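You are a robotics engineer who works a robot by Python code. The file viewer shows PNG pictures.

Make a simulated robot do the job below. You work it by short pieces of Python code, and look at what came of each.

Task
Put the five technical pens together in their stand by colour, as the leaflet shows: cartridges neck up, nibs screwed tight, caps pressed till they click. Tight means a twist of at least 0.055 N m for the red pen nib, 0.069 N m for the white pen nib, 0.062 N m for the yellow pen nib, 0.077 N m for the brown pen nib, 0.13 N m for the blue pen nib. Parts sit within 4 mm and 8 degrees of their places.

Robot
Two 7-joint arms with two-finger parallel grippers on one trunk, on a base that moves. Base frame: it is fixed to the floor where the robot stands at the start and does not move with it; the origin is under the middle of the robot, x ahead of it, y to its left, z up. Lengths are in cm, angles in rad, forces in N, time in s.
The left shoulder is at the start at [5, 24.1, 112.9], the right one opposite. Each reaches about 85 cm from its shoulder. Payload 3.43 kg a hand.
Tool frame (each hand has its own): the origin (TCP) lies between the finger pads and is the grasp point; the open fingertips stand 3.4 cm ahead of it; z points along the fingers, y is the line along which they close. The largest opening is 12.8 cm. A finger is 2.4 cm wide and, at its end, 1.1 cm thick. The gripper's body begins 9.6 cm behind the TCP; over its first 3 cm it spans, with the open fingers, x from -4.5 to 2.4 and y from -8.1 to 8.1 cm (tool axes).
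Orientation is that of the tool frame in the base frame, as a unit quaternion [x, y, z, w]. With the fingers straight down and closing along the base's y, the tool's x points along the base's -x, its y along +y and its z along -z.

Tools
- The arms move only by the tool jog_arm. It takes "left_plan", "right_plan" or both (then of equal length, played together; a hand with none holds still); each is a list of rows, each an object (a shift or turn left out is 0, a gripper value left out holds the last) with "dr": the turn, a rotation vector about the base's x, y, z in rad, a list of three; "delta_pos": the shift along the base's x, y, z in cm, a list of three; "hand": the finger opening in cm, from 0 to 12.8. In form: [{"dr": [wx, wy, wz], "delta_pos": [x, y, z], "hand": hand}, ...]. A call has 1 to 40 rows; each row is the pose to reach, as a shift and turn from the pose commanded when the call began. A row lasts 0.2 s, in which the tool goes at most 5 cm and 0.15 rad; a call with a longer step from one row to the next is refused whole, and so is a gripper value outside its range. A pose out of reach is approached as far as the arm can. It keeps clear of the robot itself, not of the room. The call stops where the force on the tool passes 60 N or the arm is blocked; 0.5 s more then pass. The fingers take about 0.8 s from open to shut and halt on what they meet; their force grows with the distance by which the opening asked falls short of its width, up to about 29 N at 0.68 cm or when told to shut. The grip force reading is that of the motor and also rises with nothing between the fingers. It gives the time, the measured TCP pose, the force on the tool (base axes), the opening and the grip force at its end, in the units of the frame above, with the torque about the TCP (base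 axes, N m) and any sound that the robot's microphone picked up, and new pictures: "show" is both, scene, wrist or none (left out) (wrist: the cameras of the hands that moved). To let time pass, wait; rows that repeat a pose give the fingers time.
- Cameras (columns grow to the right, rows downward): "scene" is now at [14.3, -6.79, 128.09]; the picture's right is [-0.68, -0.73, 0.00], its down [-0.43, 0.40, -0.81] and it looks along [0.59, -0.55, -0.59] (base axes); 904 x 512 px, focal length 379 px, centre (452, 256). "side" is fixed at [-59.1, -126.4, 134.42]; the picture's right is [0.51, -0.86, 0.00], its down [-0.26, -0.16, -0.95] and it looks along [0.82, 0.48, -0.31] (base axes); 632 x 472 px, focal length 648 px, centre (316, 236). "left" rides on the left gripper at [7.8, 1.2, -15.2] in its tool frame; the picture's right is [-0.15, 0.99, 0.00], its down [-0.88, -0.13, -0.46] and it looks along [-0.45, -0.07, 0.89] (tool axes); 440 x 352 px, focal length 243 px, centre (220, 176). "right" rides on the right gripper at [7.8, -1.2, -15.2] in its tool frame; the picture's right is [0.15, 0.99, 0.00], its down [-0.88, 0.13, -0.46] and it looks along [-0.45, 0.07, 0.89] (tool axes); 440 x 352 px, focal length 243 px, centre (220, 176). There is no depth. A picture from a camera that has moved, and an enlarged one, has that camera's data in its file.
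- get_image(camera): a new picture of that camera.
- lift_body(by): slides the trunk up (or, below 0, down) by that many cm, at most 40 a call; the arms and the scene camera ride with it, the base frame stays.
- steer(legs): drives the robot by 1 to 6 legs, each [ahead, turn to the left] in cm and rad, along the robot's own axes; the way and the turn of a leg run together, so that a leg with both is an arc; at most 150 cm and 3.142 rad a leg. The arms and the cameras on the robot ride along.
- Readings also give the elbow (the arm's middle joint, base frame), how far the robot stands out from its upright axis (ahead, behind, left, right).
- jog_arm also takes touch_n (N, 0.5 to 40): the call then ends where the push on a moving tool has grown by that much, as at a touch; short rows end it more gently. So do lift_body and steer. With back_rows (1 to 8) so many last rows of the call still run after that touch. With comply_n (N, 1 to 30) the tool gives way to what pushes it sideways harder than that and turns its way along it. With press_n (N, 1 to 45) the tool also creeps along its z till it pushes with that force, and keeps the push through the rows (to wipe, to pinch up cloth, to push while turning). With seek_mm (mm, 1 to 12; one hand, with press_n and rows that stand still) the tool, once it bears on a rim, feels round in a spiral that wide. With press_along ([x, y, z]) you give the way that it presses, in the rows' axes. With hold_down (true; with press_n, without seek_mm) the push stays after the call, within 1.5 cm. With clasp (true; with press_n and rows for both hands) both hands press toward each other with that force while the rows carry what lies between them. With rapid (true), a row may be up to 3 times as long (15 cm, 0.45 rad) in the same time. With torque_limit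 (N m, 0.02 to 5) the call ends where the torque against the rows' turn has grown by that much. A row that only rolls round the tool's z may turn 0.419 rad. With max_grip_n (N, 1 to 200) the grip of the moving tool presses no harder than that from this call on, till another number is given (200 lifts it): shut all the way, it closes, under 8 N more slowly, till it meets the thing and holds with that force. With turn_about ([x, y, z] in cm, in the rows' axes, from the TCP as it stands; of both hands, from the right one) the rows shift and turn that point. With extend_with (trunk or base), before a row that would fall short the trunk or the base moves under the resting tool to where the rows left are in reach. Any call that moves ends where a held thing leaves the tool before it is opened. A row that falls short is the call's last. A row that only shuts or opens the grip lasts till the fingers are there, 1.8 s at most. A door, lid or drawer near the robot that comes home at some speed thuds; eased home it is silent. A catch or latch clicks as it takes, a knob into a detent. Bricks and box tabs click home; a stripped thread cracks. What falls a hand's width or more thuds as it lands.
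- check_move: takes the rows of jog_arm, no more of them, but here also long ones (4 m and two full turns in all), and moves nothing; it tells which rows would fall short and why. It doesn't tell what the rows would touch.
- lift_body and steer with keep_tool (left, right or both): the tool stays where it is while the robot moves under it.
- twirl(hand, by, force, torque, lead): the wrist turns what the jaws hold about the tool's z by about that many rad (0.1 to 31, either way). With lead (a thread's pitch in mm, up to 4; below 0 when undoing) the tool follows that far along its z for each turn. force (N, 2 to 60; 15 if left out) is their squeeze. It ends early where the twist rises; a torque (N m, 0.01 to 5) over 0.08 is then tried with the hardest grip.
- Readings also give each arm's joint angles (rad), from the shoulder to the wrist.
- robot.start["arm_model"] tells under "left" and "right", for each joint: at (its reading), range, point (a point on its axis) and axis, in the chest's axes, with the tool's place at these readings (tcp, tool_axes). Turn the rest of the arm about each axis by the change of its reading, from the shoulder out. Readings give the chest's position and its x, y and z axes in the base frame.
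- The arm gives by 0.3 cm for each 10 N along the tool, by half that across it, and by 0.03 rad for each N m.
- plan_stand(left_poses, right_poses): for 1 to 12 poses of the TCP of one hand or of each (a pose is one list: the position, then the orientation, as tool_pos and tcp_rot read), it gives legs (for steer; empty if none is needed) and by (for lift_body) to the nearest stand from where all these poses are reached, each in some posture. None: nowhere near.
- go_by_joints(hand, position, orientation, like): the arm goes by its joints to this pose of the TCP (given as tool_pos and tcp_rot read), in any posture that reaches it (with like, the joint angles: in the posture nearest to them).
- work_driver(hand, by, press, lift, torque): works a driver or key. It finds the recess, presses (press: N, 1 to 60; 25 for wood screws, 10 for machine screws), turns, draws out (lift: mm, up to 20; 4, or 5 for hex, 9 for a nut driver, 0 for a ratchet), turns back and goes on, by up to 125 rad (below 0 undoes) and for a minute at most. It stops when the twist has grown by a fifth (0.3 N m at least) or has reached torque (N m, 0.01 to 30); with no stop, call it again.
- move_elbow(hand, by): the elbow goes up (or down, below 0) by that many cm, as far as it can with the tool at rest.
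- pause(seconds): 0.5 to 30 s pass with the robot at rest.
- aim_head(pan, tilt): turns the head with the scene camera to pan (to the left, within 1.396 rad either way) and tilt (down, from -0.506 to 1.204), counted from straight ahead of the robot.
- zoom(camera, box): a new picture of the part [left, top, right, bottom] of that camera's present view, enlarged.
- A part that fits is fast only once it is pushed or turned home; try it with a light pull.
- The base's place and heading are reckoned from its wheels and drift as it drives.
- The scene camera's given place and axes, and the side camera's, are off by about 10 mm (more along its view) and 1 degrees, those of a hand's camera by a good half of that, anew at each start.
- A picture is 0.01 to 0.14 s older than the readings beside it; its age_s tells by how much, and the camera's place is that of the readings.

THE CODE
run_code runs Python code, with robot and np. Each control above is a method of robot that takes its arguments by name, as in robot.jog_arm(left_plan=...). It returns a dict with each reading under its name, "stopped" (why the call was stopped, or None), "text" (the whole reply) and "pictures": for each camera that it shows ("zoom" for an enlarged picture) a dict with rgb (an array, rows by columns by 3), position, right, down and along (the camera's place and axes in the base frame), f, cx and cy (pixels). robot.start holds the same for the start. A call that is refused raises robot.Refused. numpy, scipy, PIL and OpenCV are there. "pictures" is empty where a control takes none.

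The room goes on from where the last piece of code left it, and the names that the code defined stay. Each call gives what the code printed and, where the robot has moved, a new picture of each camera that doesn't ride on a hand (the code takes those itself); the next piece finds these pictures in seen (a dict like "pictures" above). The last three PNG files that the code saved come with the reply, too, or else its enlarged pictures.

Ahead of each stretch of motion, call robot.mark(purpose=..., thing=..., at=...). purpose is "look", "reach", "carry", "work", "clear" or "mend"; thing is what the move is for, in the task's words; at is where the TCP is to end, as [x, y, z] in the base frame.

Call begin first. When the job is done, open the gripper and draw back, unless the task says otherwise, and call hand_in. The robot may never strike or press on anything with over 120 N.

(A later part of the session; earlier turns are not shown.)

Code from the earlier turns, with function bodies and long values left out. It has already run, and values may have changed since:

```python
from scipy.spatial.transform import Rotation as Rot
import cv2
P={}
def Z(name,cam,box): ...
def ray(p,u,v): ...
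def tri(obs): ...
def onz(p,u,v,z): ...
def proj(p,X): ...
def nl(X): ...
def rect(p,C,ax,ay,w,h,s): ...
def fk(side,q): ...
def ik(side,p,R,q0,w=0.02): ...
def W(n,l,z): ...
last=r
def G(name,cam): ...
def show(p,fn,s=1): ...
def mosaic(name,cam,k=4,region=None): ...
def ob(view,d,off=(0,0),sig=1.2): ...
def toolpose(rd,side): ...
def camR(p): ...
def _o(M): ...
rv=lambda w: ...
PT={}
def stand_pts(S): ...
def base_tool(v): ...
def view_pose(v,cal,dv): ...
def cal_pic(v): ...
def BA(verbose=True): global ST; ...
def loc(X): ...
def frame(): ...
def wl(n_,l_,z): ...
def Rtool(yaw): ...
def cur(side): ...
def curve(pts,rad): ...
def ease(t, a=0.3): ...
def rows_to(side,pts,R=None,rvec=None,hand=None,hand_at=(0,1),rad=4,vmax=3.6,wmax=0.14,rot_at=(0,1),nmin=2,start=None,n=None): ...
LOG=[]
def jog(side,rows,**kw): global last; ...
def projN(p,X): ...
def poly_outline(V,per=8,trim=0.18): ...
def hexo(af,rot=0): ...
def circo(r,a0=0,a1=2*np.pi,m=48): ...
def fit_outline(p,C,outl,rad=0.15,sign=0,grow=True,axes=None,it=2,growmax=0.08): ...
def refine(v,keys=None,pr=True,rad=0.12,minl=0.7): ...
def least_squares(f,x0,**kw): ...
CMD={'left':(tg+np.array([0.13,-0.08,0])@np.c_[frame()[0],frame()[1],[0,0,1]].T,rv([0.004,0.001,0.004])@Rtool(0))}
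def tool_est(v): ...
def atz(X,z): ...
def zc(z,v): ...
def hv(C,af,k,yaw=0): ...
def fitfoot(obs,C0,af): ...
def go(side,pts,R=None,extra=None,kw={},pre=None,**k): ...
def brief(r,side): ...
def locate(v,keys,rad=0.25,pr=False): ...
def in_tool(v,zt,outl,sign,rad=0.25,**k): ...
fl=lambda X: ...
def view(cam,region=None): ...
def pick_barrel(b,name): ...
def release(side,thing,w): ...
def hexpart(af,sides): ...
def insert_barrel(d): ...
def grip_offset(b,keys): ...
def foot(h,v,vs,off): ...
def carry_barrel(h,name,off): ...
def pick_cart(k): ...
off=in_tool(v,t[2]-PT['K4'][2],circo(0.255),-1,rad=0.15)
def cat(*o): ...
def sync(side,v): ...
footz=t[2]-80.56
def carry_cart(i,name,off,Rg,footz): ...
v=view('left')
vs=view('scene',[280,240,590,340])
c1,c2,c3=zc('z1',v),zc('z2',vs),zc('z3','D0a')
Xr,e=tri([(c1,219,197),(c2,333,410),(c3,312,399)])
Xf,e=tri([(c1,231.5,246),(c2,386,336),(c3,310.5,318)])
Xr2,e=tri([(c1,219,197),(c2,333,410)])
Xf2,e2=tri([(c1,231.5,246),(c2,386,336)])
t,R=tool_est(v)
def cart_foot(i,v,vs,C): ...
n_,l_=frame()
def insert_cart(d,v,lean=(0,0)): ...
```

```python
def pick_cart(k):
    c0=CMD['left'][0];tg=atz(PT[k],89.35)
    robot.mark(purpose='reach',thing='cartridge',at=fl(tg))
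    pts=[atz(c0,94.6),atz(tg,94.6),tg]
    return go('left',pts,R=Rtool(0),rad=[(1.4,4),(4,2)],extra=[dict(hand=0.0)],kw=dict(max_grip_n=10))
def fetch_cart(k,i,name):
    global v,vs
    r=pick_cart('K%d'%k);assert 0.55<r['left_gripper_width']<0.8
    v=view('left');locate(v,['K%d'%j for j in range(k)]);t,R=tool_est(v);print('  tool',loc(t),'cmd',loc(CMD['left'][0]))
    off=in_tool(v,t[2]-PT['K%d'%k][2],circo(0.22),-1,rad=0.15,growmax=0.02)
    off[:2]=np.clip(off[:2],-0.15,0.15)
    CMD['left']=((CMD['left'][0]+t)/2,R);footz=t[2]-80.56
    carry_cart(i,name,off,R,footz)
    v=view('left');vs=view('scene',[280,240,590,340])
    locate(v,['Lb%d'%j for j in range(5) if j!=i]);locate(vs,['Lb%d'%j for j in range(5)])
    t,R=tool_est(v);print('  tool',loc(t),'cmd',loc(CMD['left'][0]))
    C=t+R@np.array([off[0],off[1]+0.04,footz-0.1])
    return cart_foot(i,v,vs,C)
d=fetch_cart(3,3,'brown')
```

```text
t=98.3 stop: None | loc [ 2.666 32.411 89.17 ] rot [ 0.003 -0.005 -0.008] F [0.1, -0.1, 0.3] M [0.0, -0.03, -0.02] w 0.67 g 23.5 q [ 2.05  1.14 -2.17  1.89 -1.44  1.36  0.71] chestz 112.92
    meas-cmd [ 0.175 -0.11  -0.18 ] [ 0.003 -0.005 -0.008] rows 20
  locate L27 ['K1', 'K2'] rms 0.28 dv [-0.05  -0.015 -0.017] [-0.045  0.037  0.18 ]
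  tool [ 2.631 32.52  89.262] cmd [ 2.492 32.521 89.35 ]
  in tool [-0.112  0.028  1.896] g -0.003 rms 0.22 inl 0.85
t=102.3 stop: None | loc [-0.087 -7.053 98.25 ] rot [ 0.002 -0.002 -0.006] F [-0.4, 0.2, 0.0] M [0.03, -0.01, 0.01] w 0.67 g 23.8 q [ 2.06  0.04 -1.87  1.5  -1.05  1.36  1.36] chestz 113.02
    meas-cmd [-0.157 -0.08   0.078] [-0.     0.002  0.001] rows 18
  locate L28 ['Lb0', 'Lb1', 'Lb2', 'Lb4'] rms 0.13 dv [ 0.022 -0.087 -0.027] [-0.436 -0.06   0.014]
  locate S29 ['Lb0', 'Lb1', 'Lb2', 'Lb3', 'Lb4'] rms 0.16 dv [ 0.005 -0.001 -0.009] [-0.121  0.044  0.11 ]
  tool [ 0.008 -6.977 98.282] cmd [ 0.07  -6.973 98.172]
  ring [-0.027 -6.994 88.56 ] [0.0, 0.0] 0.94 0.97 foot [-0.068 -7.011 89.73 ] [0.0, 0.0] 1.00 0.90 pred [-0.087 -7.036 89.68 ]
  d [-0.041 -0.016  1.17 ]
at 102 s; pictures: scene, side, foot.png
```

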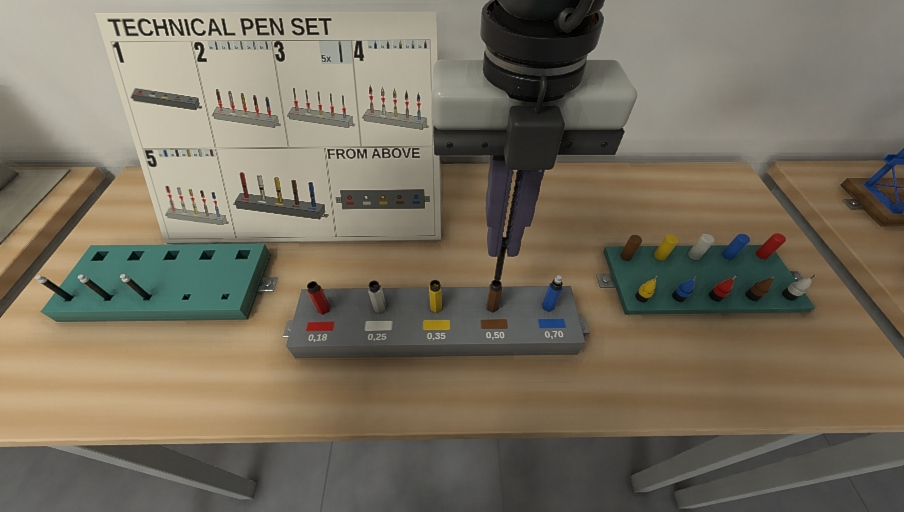

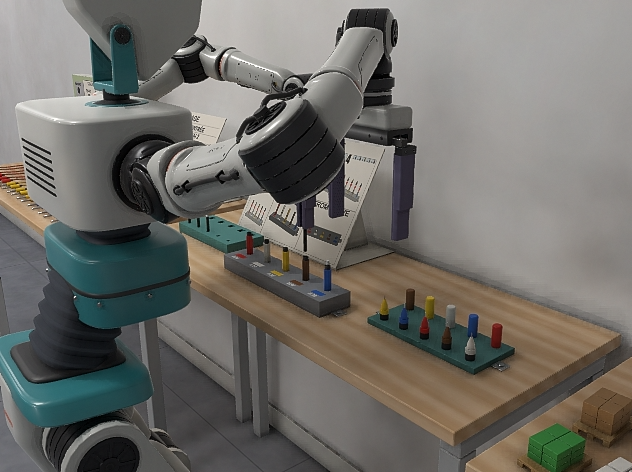

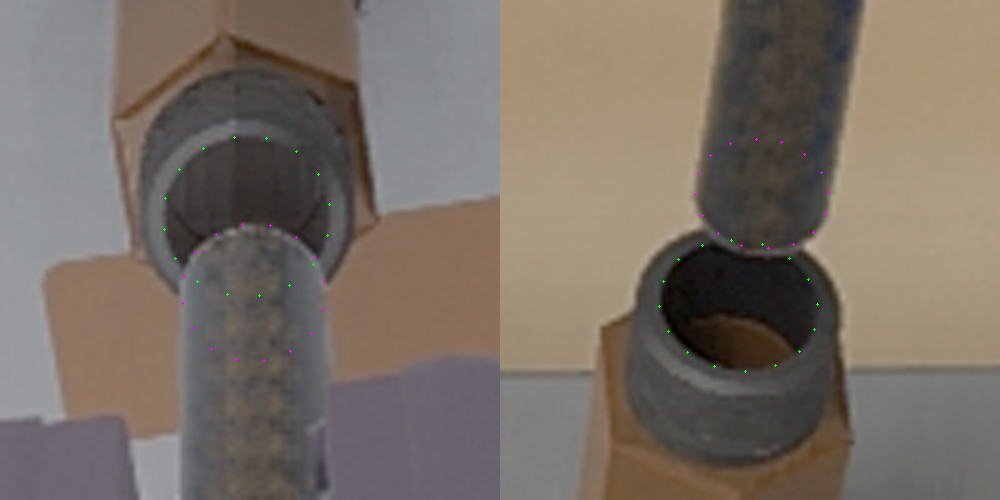

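```python
r=insert_cart(d,v)
if r['stopped'] is None or CMD['left'][0][2]<92.5:
    release('left','cartridge in the brown pen',2.6)
    d=fetch_cart(2,2,'yellow')
```

```text
t=106.0 stop: None | loc [ 0.022 -7.002 92.1  ] rot [ 0.002 -0.002 -0.006] F [0.0, -0.2, -0.7] M [-0.02, 0.0, -0.01] w 0.67 g 23.3 q [ 1.97  0.02 -1.94  1.53 -1.14  1.25  1.4 ] chestz 113.02
    meas-cmd [-0.027 -0.041 -0.1  ] [ 0.001 -0.     0.   ] rows 17
t=106.8 stop: None | loc [ 0.018 -6.992 92.1  ] rot [ 0.002 -0.002 -0.006] F [0.2, -0.4, 0.2] M [-0.03, 0.01, 0.01] w 2.59 g 0.0 q [ 1.97  0.02 -1.94  1.53 -1.14  1.25  1.4 ] chestz 113.02
t=112.3 stop: None | loc [ 2.507 37.519 89.09 ] rot [-0.005 -0.003  0.002] F [0.2, -0.3, -0.1] M [0.0, -0.02, -0.01] w 0.7 g 22.7 q [ 2.    1.25 -2.1   1.82 -1.47  1.42  0.57] chestz 113.2
    meas-cmd [ 0.007 -0.002 -0.26 ] [-0.005 -0.003  0.002] rows 19
  locate L30 ['K1'] rms 0.34 dv [ 0.097 -0.086 -0.065] [-0.112 -0.012 -0.131]
  tool [ 2.665 37.495 89.178] cmd [ 2.5  37.52 89.35]
  in tool [-0.155  0.052  1.811] g -0.004 rms 0.26 inl 0.88
t=116.4 stop: None | loc [ 0.128 -0.118 98.05 ] rot [-0.005 -0.003  0.002] F [0.4, 0.2, -0.9] M [0.02, -0.02, 0.01] w 0.69 g 23.1 q [ 2.05  0.26 -1.86  1.7  -1.13  1.38  1.36] chestz 113.07
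    meas-cmd [-0.036 -0.218 -0.038] [-0.001 -0.    -0.   ] rows 18
  locate L31 ['Lb0', 'Lb1', 'Lb4'] rms 0.14 dv [ 0.005 -0.05  -0.039] [-0.137 -0.068  0.455]
  locate S32 ['Lb0', 'Lb1', 'Lb2', 'Lb3', 'Lb4'] rms 0.17 dv [ 0.003  0.004 -0.006] [-0.065  0.046  0.131]
  tool [ 0.121 -0.062 98.074] cmd [ 0.164  0.099 98.088]
  ring [ 0.004  0.046 88.491] [0.01, 0.01] 0.83 0.81 foot [-0.013 -0.061 89.59 ] [0.0, 0.0] 0.83 1.00 pred [ 0.007 -0.174 89.556]
  d [-0.017 -0.107  1.099]
at 116 s; pictures: scene, side, foot.png
```

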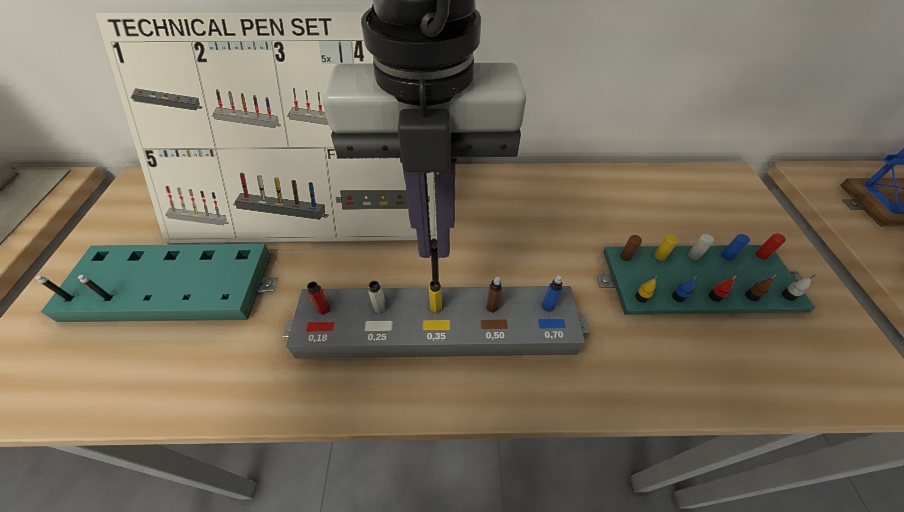

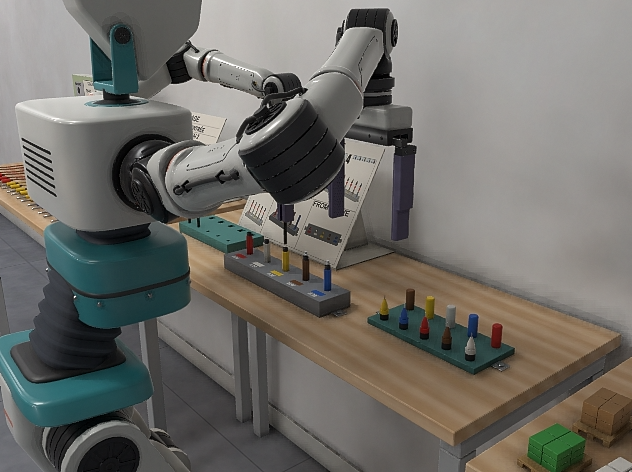

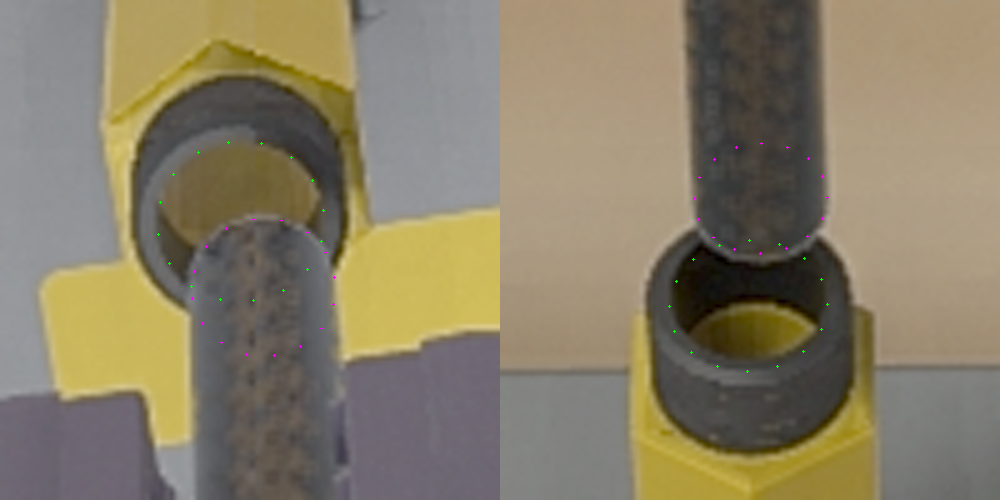

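```python
r=insert_cart(d+[-0.02,0,0],v)
if r['stopped'] is None or CMD['left'][0][2]<92.5:
    release('left','cartridge in the yellow pen',2.6)
    d=fetch_cart(1,1,'white')
```

```text
t=120.0 stop: None | loc [ 0.109  0.045 92.17 ] rot [-0.006 -0.001  0.002] F [0.4, -0.4, -0.3] M [-0.06, 0.02, 0.0] w 0.69 g 22.5 q [ 1.96  0.26 -1.93  1.74 -1.24  1.27  1.4 ] chestz 113.07
    meas-cmd [-0.049  0.    -0.03 ] [-0.003  0.002 -0.   ] rows 16
t=120.8 stop: None | loc [ 0.106  0.055 92.16 ] rot [-0.004 -0.001  0.002] F [-0.1, 0.2, 0.0] M [0.01, -0.01, -0.01] w 2.59 g 0.1 q [ 1.96  0.26 -1.93  1.74 -1.24  1.27  1.4 ] chestz 113.07
t=126.3 stop: None | loc [ 2.291 42.637 89.35 ] rot [0.003 0.004 0.002] F [-0.7, -0.2, -0.1] M [-0.01, 0.0, 0.02] w 0.66 g 23.1 q [ 2.02  1.32 -2.11  1.73 -1.48  1.46  0.41] chestz 113.2
    meas-cmd [-0.206  0.109  0.   ] [0.003 0.004 0.002] rows 19
  locate L33 ['K0'] rms 0.29 dv [ 0.054 -0.095 -0.056] [-0.104 -0.003 -0.096]
  tool [ 2.517 42.722 89.323] cmd [ 2.497 42.528 89.35 ]
  in tool [0.025 0.01  1.954] g -0.003 rms 0.19 inl 0.96
t=130.0 stop: None | loc [ 0.055  7.071 98.19 ] rot [0.003 0.004 0.002] F [-0.2, -0.8, 0.1] M [-0.02, 0.0, 0.01] w 0.69 g 23.0 q [ 2.06  0.48 -1.87  1.84 -1.16  1.41  1.3 ] chestz 113.09
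    meas-cmd [ 0.048  0.033 -0.043] [ 0.    -0.    -0.001] rows 17
  locate L34 ['Lb0', 'Lb3', 'Lb4'] rms 0.31 dv [-0.02  -0.063 -0.021] [ 0.065 -0.045  0.436]
  locate S35 ['Lb0', 'Lb1', 'Lb2', 'Lb3', 'Lb4'] rms 0.16 dv [ 0.011 -0.002 -0.012] [-0.121 -0.008  0.111]
  tool [ 0.07   7.085 98.241] cmd [ 0.007  7.038 98.233]
  ring [ 0.035  7.047 88.562] [0.01, 0.01] 0.83 0.78 foot [ 0.104  6.942 89.614] [0.01, 0.01] 0.73 0.63 pred [ 0.057  7.042 89.579]
  d [ 0.069 -0.105  1.052]
at 130 s; pictures: scene, side, foot.png
```

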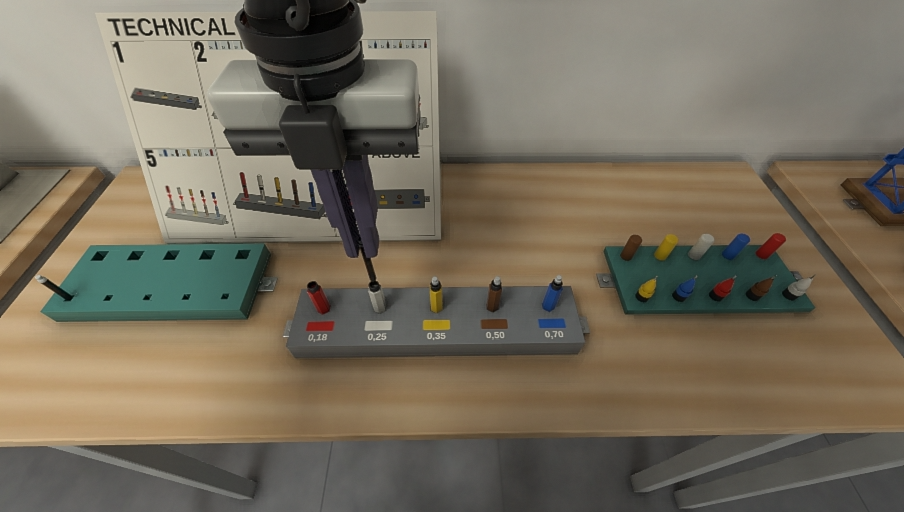

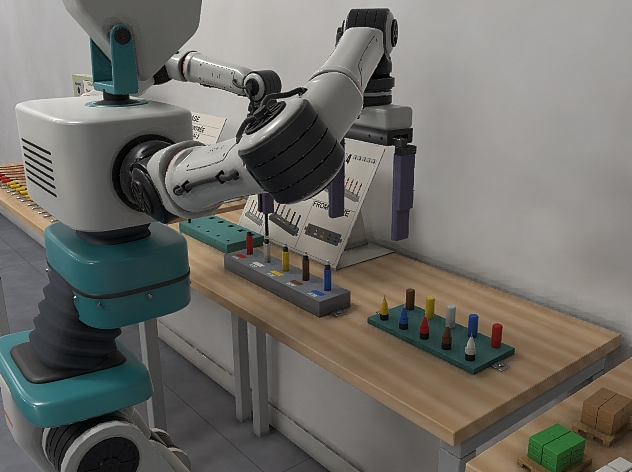

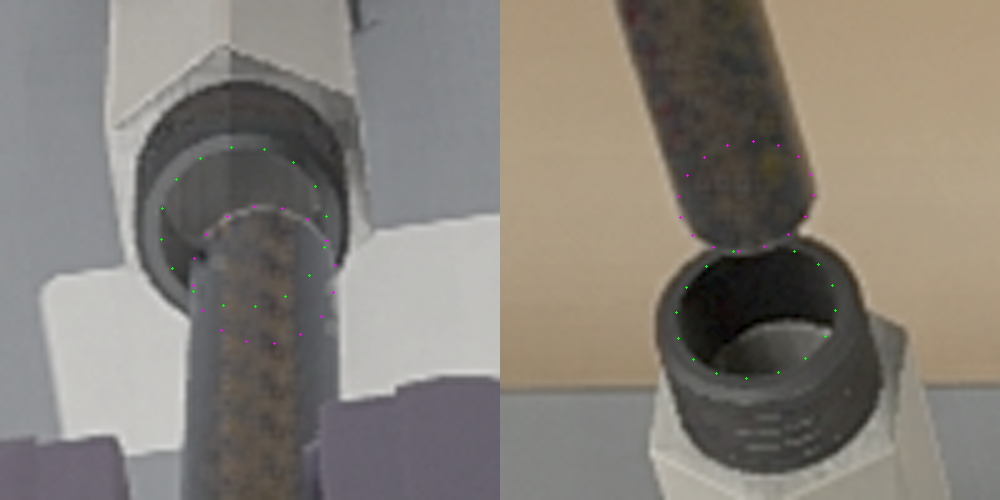

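```python
r=insert_cart(np.array([0.06,-0.115]),v,lean=(0.03,-0.1))
if r['stopped'] is None or CMD['left'][0][2]<92.5:
    release('left','cartridge in the white pen',2.6)
    d=fetch_cart(0,0,'red')
```

```text
t=133.7 stop: None | loc [-0.091  7.006 92.1  ] rot [0.003 0.004 0.002] F [0.2, 0.3, -0.1] M [-0.01, 0.0, -0.03] w 0.69 g 22.9 q [ 1.96  0.48 -1.94  1.88 -1.28  1.3   1.34] chestz 113.09
    meas-cmd [-0.117 -0.144 -0.1  ] [ 0.    -0.    -0.001] rows 17
t=134.5 stop: None | loc [-0.085  7.019 92.09 ] rot [0.003 0.004 0.002] F [-0.3, 0.6, 0.4] M [0.04, -0.03, 0.0] w 2.57 g 0.1 q [ 1.96  0.48 -1.94  1.88 -1.28  1.3   1.34] chestz 113.09
t=140.2 stop: None | loc [ 2.408 47.464 89.38 ] rot [-0.003 -0.006 -0.002] F [-0.1, 0.6, 1.3] M [0.01, -0.03, 0.0] w 0.66 g 23.0 q [ 2.07  1.37 -2.15  1.62 -1.48  1.47  0.25] chestz 112.92
    meas-cmd [-0.085 -0.074  0.03 ] [-0.003 -0.006 -0.002] rows 18
Traceback (most recent call last):
  File "code40", line 5, in <module>
    d=fetch_cart(0,0,'red')
  File "code37", line 10, in fetch_cart
    v=view('left');locate(v,['K%d'%j for j in range(k)]);t,R=tool_est(v);print('  tool',loc(t),'cmd',loc(CMD['left'][0]))
                   ~~~~~~^^^^^^^^^^^^^^^^^^^^^^^^^^^^^^^
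  File "code25", line 4, in locate
    refine(v,keys,pr=pr,rad=rad,minl=0.85);o=OBS.get(v,{});p=P[v];ks=list(o)
    ~~~~~~^^^^^^^^^^^^^^^^^^^^^^^^^^^^^^^^
  File "code16", line 56, in refine
    for k in (keys or list(OBS[v])):
                           ~~~^^^
KeyError: 'L36'
at 140 s; pictures: scene, side, 455_zoom.png, 456_zoom.png, 457_zoom.png
```

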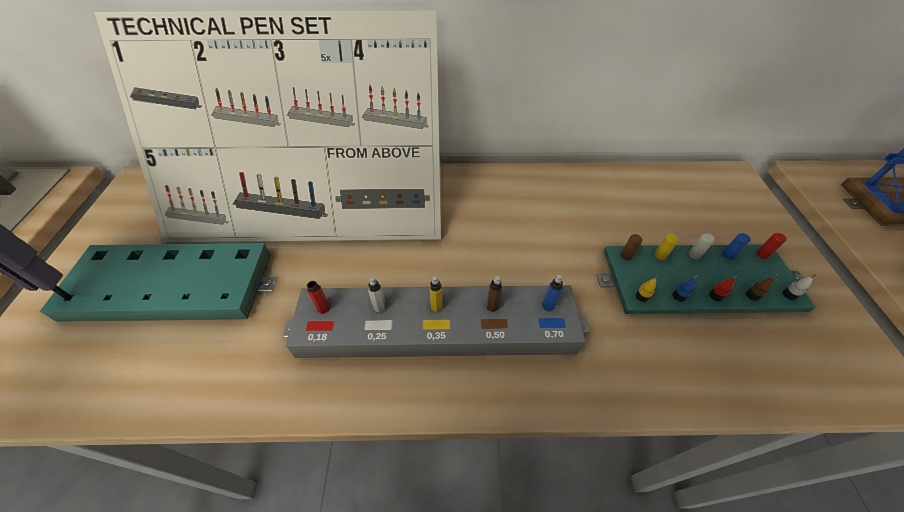

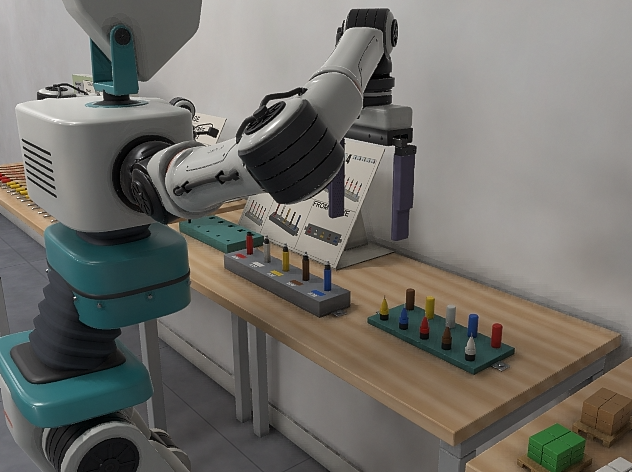

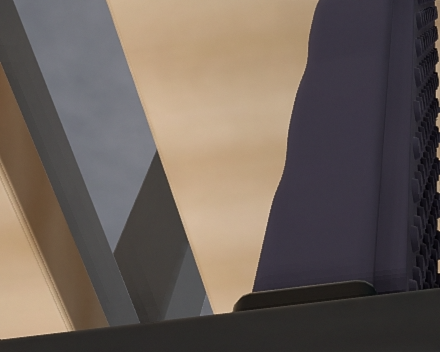

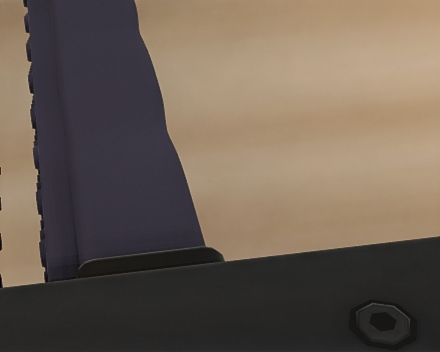

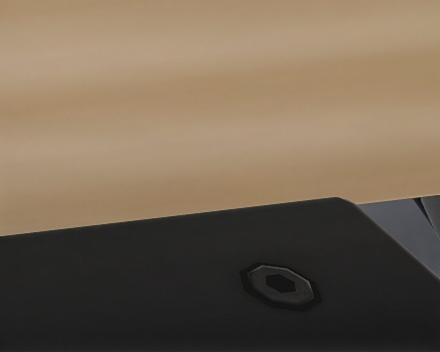

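```python
t,R=tool_est(v);print('  tool',loc(t),'cmd',loc(CMD['left'][0]))
off=in_tool(v,t[2]-PT['K0'][2],circo(0.22),-1,rad=0.15,growmax=0.02)
off[:2]=np.clip(off[:2],-0.15,0.15)
CMD['left']=((CMD['left'][0]+t)/2,R);footz=t[2]-80.56
carry_cart(0,'red',off,R,footz)
v=view('left');vs=view('scene',[280,240,590,340])
locate(v,['Lb%d'%j for j in range(1,5)]);locate(vs,['Lb%d'%j for j in range(5)])
t,R=tool_est(v);print('  tool',loc(t),'cmd',loc(CMD['left'][0]))
d=cart_foot(0,v,vs,t+R@np.array([off[0],off[1]+0.04,footz-0.1]))
```

```text
tool [ 2.462 47.574 89.417] cmd [ 2.493 47.538 89.35 ]
  in tool [0.027 0.028 2.059] g -0.001 rms 0.15 inl 0.96
t=144.0 stop: None | loc [ 0.033 14.013 98.22 ] rot [-0.003 -0.006 -0.002] F [-0.3, 0.0, 0.4] M [-0.03, -0.01, 0.0] w 0.66 g 22.5 q [ 2.11  0.69 -1.94  1.94 -1.19  1.43  1.18] chestz 113.09
    meas-cmd [ 0.034 -0.054 -0.107] [-0.    -0.002 -0.002] rows 17
  locate L37 ['Lb2', 'Lb3'] rms 0.30 dv [-0.044 -0.103  0.045] [-0.428  0.238  0.18 ]
  locate S38 ['Lb0', 'Lb1', 'Lb2', 'Lb3', 'Lb4'] rms 0.17 dv [ 0.011  0.001 -0.013] [-0.102 -0.006  0.15 ]
  tool [ 0.105 13.962 98.28 ] cmd [-0.002 14.067 98.327]
  ring [ 0.054 14.056 88.548] [0.0, 0.0] 0.75 1.00 foot [ 0.242 13.914 89.511] [0.01, 0.01] 0.70 1.00 pred [ 0.165 13.889 89.523]
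  d [ 0.188 -0.142  0.963]
at 144 s; pictures: scene, side, foot.png
```

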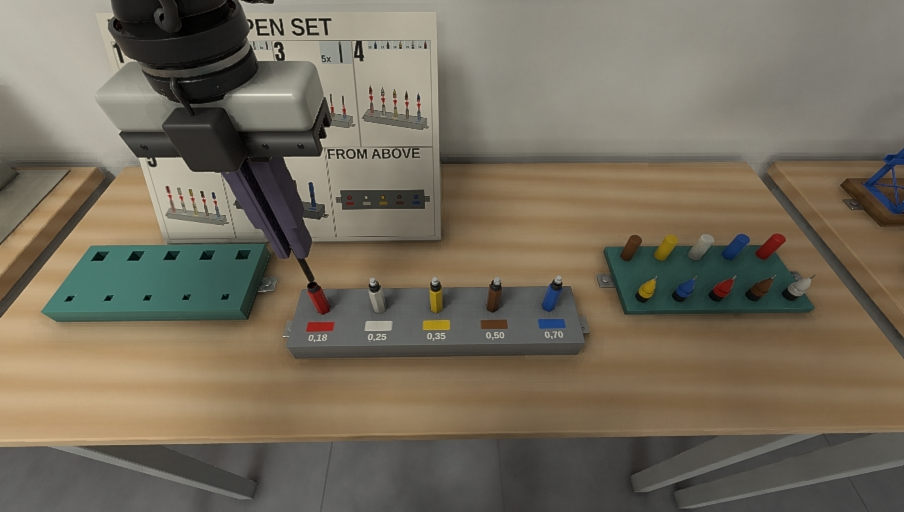

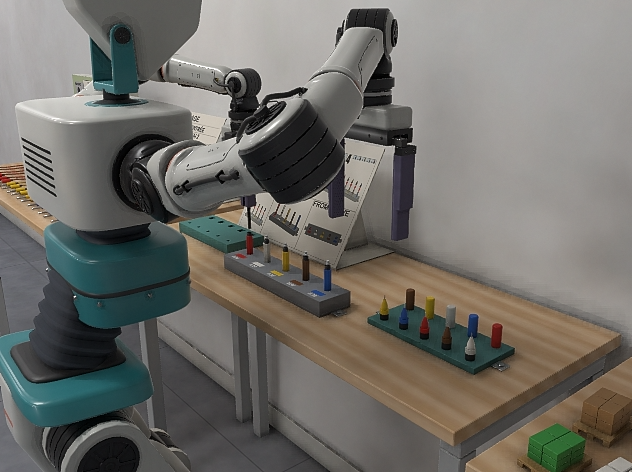

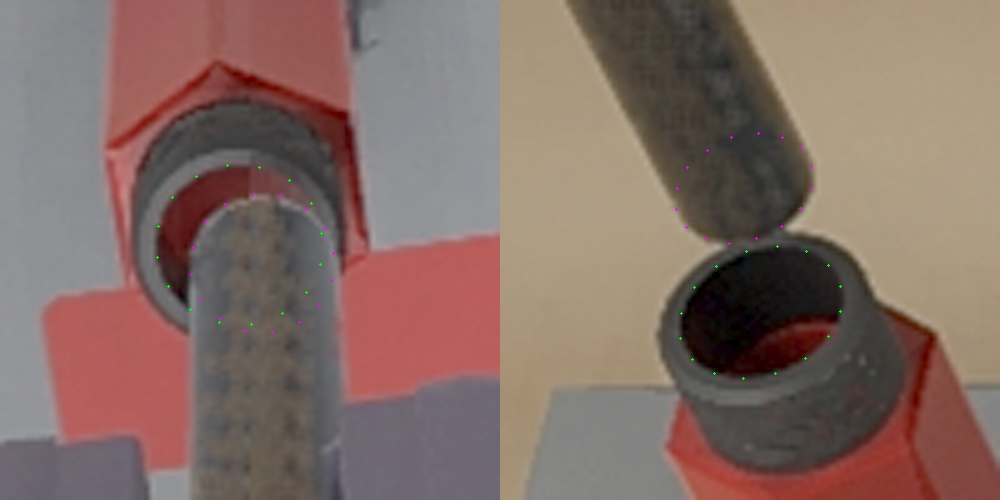

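```python
r=insert_cart(d,v,lean=(0.1,-0.04))
if r['stopped'] is None or CMD['left'][0][2]<92.5:
    release('left','cartridge in the red pen',2.6)
    park=wl(-6,40,103)
    robot.mark(purpose='clear',thing='the pens with their cartridges',at=fl(park))
    r=go('left',[atz(CMD['left'][0],97),park],R=Rtool(0),rad=[(2.5,6)],hand=6.0,hand_at=(0.3,1),kw=dict(max_grip_n=200))
vs=view('scene',[280,230,830,340]);show(P[vs]['rgb'][900:1400,1150:3350],'s.png',0.8)
a=Z('z1','side',[235,222,345,304]);show(a,'a.png')
b=Z('z2','side',[400,305,460,350]);show(b,'b.png')
```

```text
t=147.9 stop: None | loc [-0.144 14.086 92.2  ] rot [-0.003 -0.006 -0.002] F [0.2, 0.2, -0.7] M [0.02, 0.02, 0.01] w 0.66 g 22.6 q [ 2.    0.7  -2.    1.99 -1.32  1.32  1.23] chestz 113.09
    meas-cmd [-0.111  0.002  0.   ] [-0.001 -0.002 -0.001] rows 17
t=148.7 stop: None | loc [-0.153 14.082 92.19 ] rot [-0.003 -0.006 -0.002] F [-0.1, -0.7, -0.3] M [-0.05, 0.02, 0.02] w 2.59 g 0.1 q [ 2.    0.7  -2.    1.99 -1.32  1.32  1.23] chestz 113.09
t=151.8 stop: None | loc [ -6.181  40.11  102.98 ] rot [ 0.001  0.004 -0.   ] F [0.4, -0.8, 0.0] M [0.0, 0.01, 0.0] w 6.0 g 0.1 q [ 2.33  1.48 -1.91  2.   -1.33  1.92  0.58] chestz 113.13
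    meas-cmd [-0.181  0.11  -0.02 ] [ 0.001  0.004 -0.   ] rows 13
at 152 s; pictures: scene, side, s.png, a.png, b.png
```

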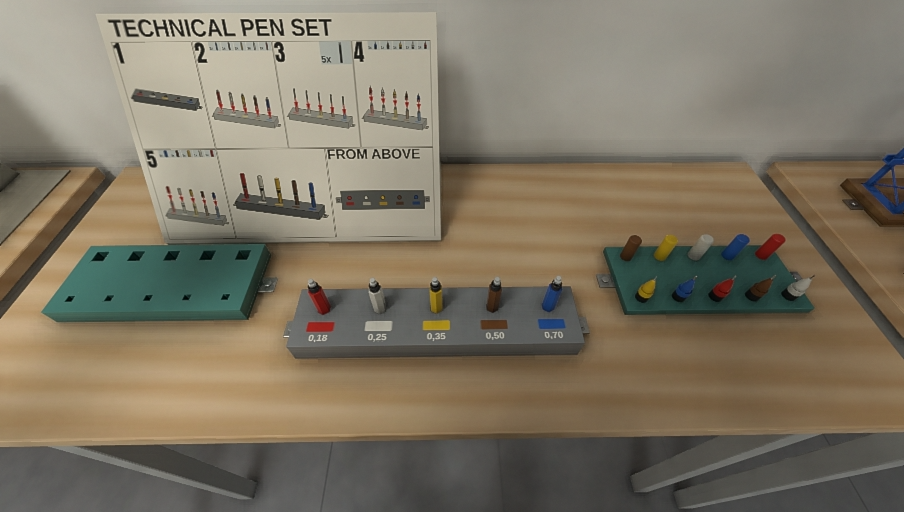

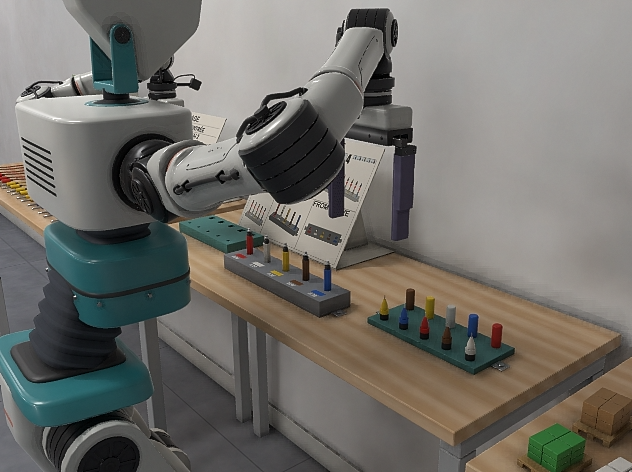

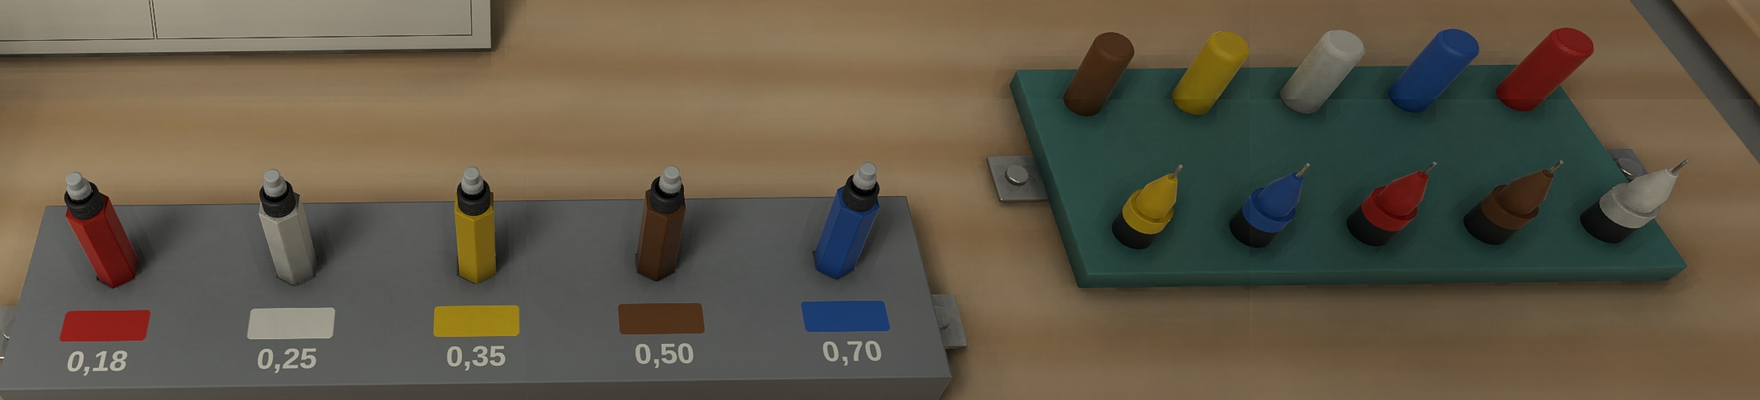

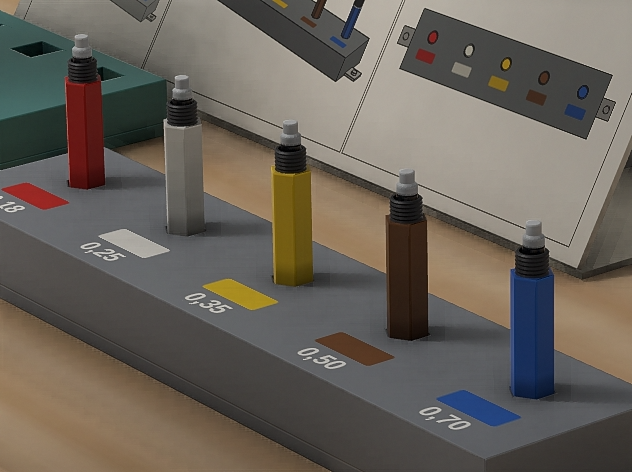

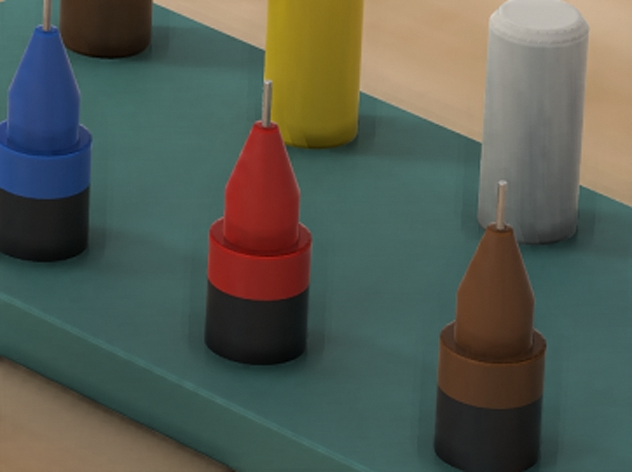

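```python
rep=BA(False)
for k in ['N0','N1','N2','N3','N4','C0','C2','C4','t2NL','t2FR','H0','B0']:print(k,loc(PT[k]))
c3=zc('z2','D0a')
def ht(c,X,uv):
    zs=np.linspace(-7,2,901);d=[np.linalg.norm(proj(c,X+[0,0,z])-uv) for z in zs];return round(X[2]+zs[np.argmin(d)],2),round(min(d),1)
X=PT['N2'];s=np.linalg.norm(X-c3['position'])/c3['f'];print('cm/px',s,'dia',103*s,'cone',76*s,'cap',101*np.linalg.norm(PT['C2']-c3['position'])/c3['f'])
fr=atz(c3['position']-X,0);fr/=np.linalg.norm(fr)
print('tip',ht(c3,X,(268,81)),'cone top',ht(c3,X,(266,124)),'ring top',ht(c3,X+fr*0.82,(260,256)),'ring bottom',ht(c3,X+fr*0.82,(258,299)),'base',ht(c3,X+fr*0.82,(256,363)))
# posture change
qc=np.array(last['right_joint angles']);ch=np.array(last['chest position']);Rc=np.array(last['chest axes']).T
tg=atz(PT['N2'],99);Rt=Rtool(0)
for like in ([1.8,1.1,-1.6,1.7,-1.4,1.6,0.6],[2.1,1.25,-2.05,1.8,-1.35,1.6,0.5]):
    q1,e=ik('right',Rc.T@(tg-ch),Rc.T@Rt,np.array(like));print(q1,e)
    for s_ in np.linspace(0,1,9):
        a,b,pp=fk('right',qc+(q1-qc)*s_);print('  ',loc(ch+Rc@a).round(0),(Rc@b)[:,2].round(2),'elbow',loc(ch+Rc@pp[3]).round(0))
CMD['right']=cur('right')
rows=rows_to('right',[tg],R=Rt,rvec=np.array([0,0,-1]),wmax=0.148,start=CMD['right'])
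rows2=rows+[dict(delta_pos=fl(wl(0,l,99)-CMD['right'][0]),dr=rows[-1]['dr']) for l in (-28,-14,0,14)]
print(len(rows),robot.check_move(right_plan=rows2)['text'])
```

```text
N0 [  2.507 -27.486  85.929]
N1 [  2.504 -32.502  85.928]
N2 [  2.515 -37.507  85.925]
N3 [  2.487 -42.499  85.92 ]
N4 [  2.498 -47.473  85.919]
C0 [  9.479 -27.472  85.072]
C2 [  9.435 -37.455  85.077]
C4 [  9.413 -47.438  85.073]
t2NL [  0.549 -25.037  81.064]
t2FR [ 11.405 -49.936  81.063]
H0 [ 0.    14.    83.386]
B0 [ 9.52 47.51 88.59]
cm/px 0.016895136503883735 dia 1.7401990599000248 cone 1.2840303742951638 cap 1.7841987585390158
tip (np.float64(85.92), np.float64(1.5)) cone top (np.float64(85.14), np.float64(1.5)) ring top (np.float64(83.13), np.float64(1.2)) ring bottom (np.float64(82.34), np.float64(1.2)) base (np.float64(81.16), np.float64(0.3))
[ 1.843  1.11  -1.622  1.731 -1.419  1.741  0.595] 2.0231963855510253e-06
   [-15. -40. 109.] [ 0. -0. -1.] elbow [-39. -55. 122.]
   [-13. -42. 107.] [ 0.05  0.09 -0.99] elbow [-39. -55. 119.]
   [-12. -42. 105.] [ 0.09  0.16 -0.98] elbow [-38. -56. 116.]
   [ -9. -41. 103.] [ 0.11  0.22 -0.97] elbow [-36. -56. 114.]
   [ -7. -40. 101.] [ 0.11  0.25 -0.96] elbow [-34. -56. 112.]
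   [ -5. -39. 100.] [ 0.09  0.25 -0.96] elbow [-31. -55. 112.]
   [ -2. -38.  99.] [ 0.07  0.21 -0.98] elbow [-28. -55. 113.]
   [  0. -37.  99.] [ 0.03  0.12 -0.99] elbow [-25. -54. 114.]
   [  3. -38.  99.] [-0.  0. -1.] elbow [-23. -52. 117.]
[ 2.129  1.078 -1.996  1.731 -1.308  1.605  0.567] 4.2422780120258145e-06
   [-15. -40. 109.] [ 0. -0. -1.] elbow [-39. -55. 122.]
   [-13. -41. 107.] [ 0.06  0.11 -0.99] elbow [-39. -56. 119.]
   [-11. -41. 105.] [ 0.11  0.21 -0.97] elbow [-38. -56. 116.]
   [ -9. -40. 102.] [ 0.13  0.28 -0.95] elbow [-36. -56. 114.]
   [ -6. -38. 101.] [ 0.12  0.32 -0.94] elbow [-33. -56. 113.]
   [ -4. -36.  99.] [ 0.1   0.31 -0.95] elbow [-30. -55. 113.]
   [ -2. -35.  99.] [ 0.06  0.25 -0.97] elbow [-27. -54. 114.]
   [  1. -35.  98.] [ 0.03  0.15 -0.99] elbow [-25. -53. 117.]
   [  3. -38.  99.] [-0.  0. -1.] elbow [-24. -52. 121.]
25 right hand would fall short: row 28, 29 (row 28: joint 1, 2 at its end (1 is at the shoulder); short by 14.1 cm and 0.0 rad; the last pose is in reach with the trunk moved by 5.0 cm; with extend_with the robot looks for a place from which the rows are in reach)
at 152 s; pictures: scene, side
```

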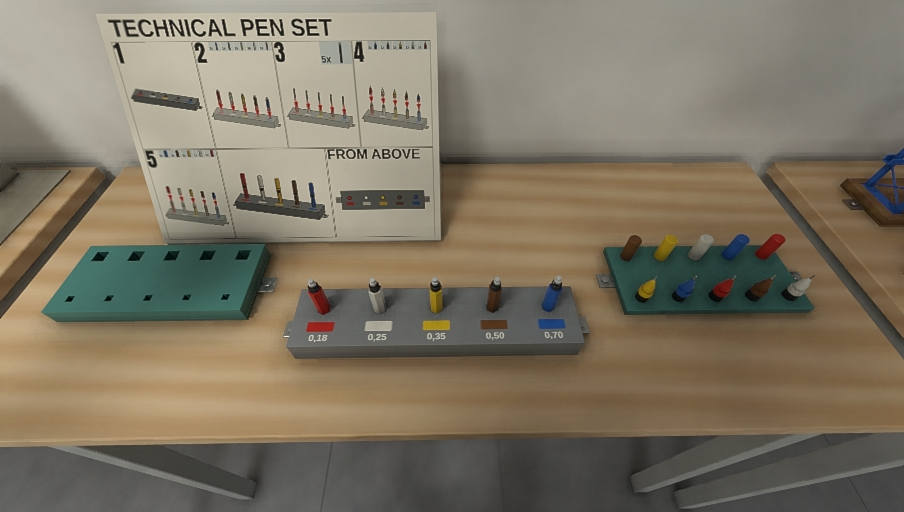

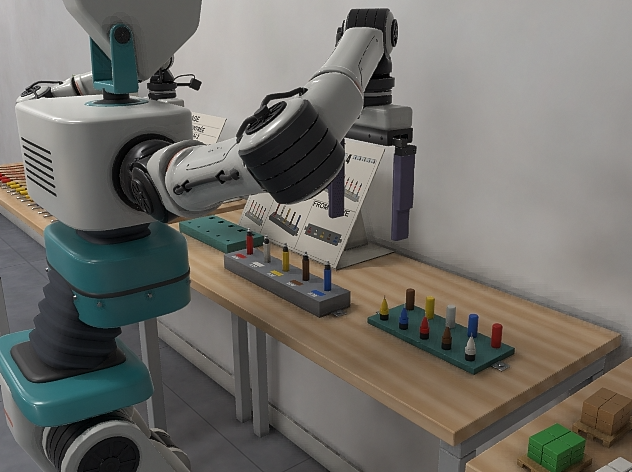

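```python
tg=atz(PT['N2'],98)
robot.mark(purpose='reach',thing='red pen nib',at=fl(atz(tg,85.0)))
last=r=robot.go_by_joints(hand='right',position=fl(tg),orientation=fl(Rot.from_matrix(Rtool(0)).as_quat()),like=[2.0,1.09,-1.85,1.73,-1.36,1.66,0.58]);LOG.append(r)
brief(r,'right');print([l for l in r['text'].split('\n') if 'allow' in l]);CMD['right']=(tg,Rtool(0))
v=view('right');show(P[v]['rgb'][:1056],'r.png');print(v)
```

```text
t=155.6 stop: None | loc [  2.491 -37.658  98.03 ] rot [ 0.     0.    -0.001] F [0.3, 0.0, 0.2] M [0.03, -0.03, 0.01] w 12.82 g 0.1 q [ 1.95  1.11 -1.78  1.74 -1.39  1.66  0.58] chestz 113.14
[]
R40
at 156 s; pictures: scene, side, r.png
```

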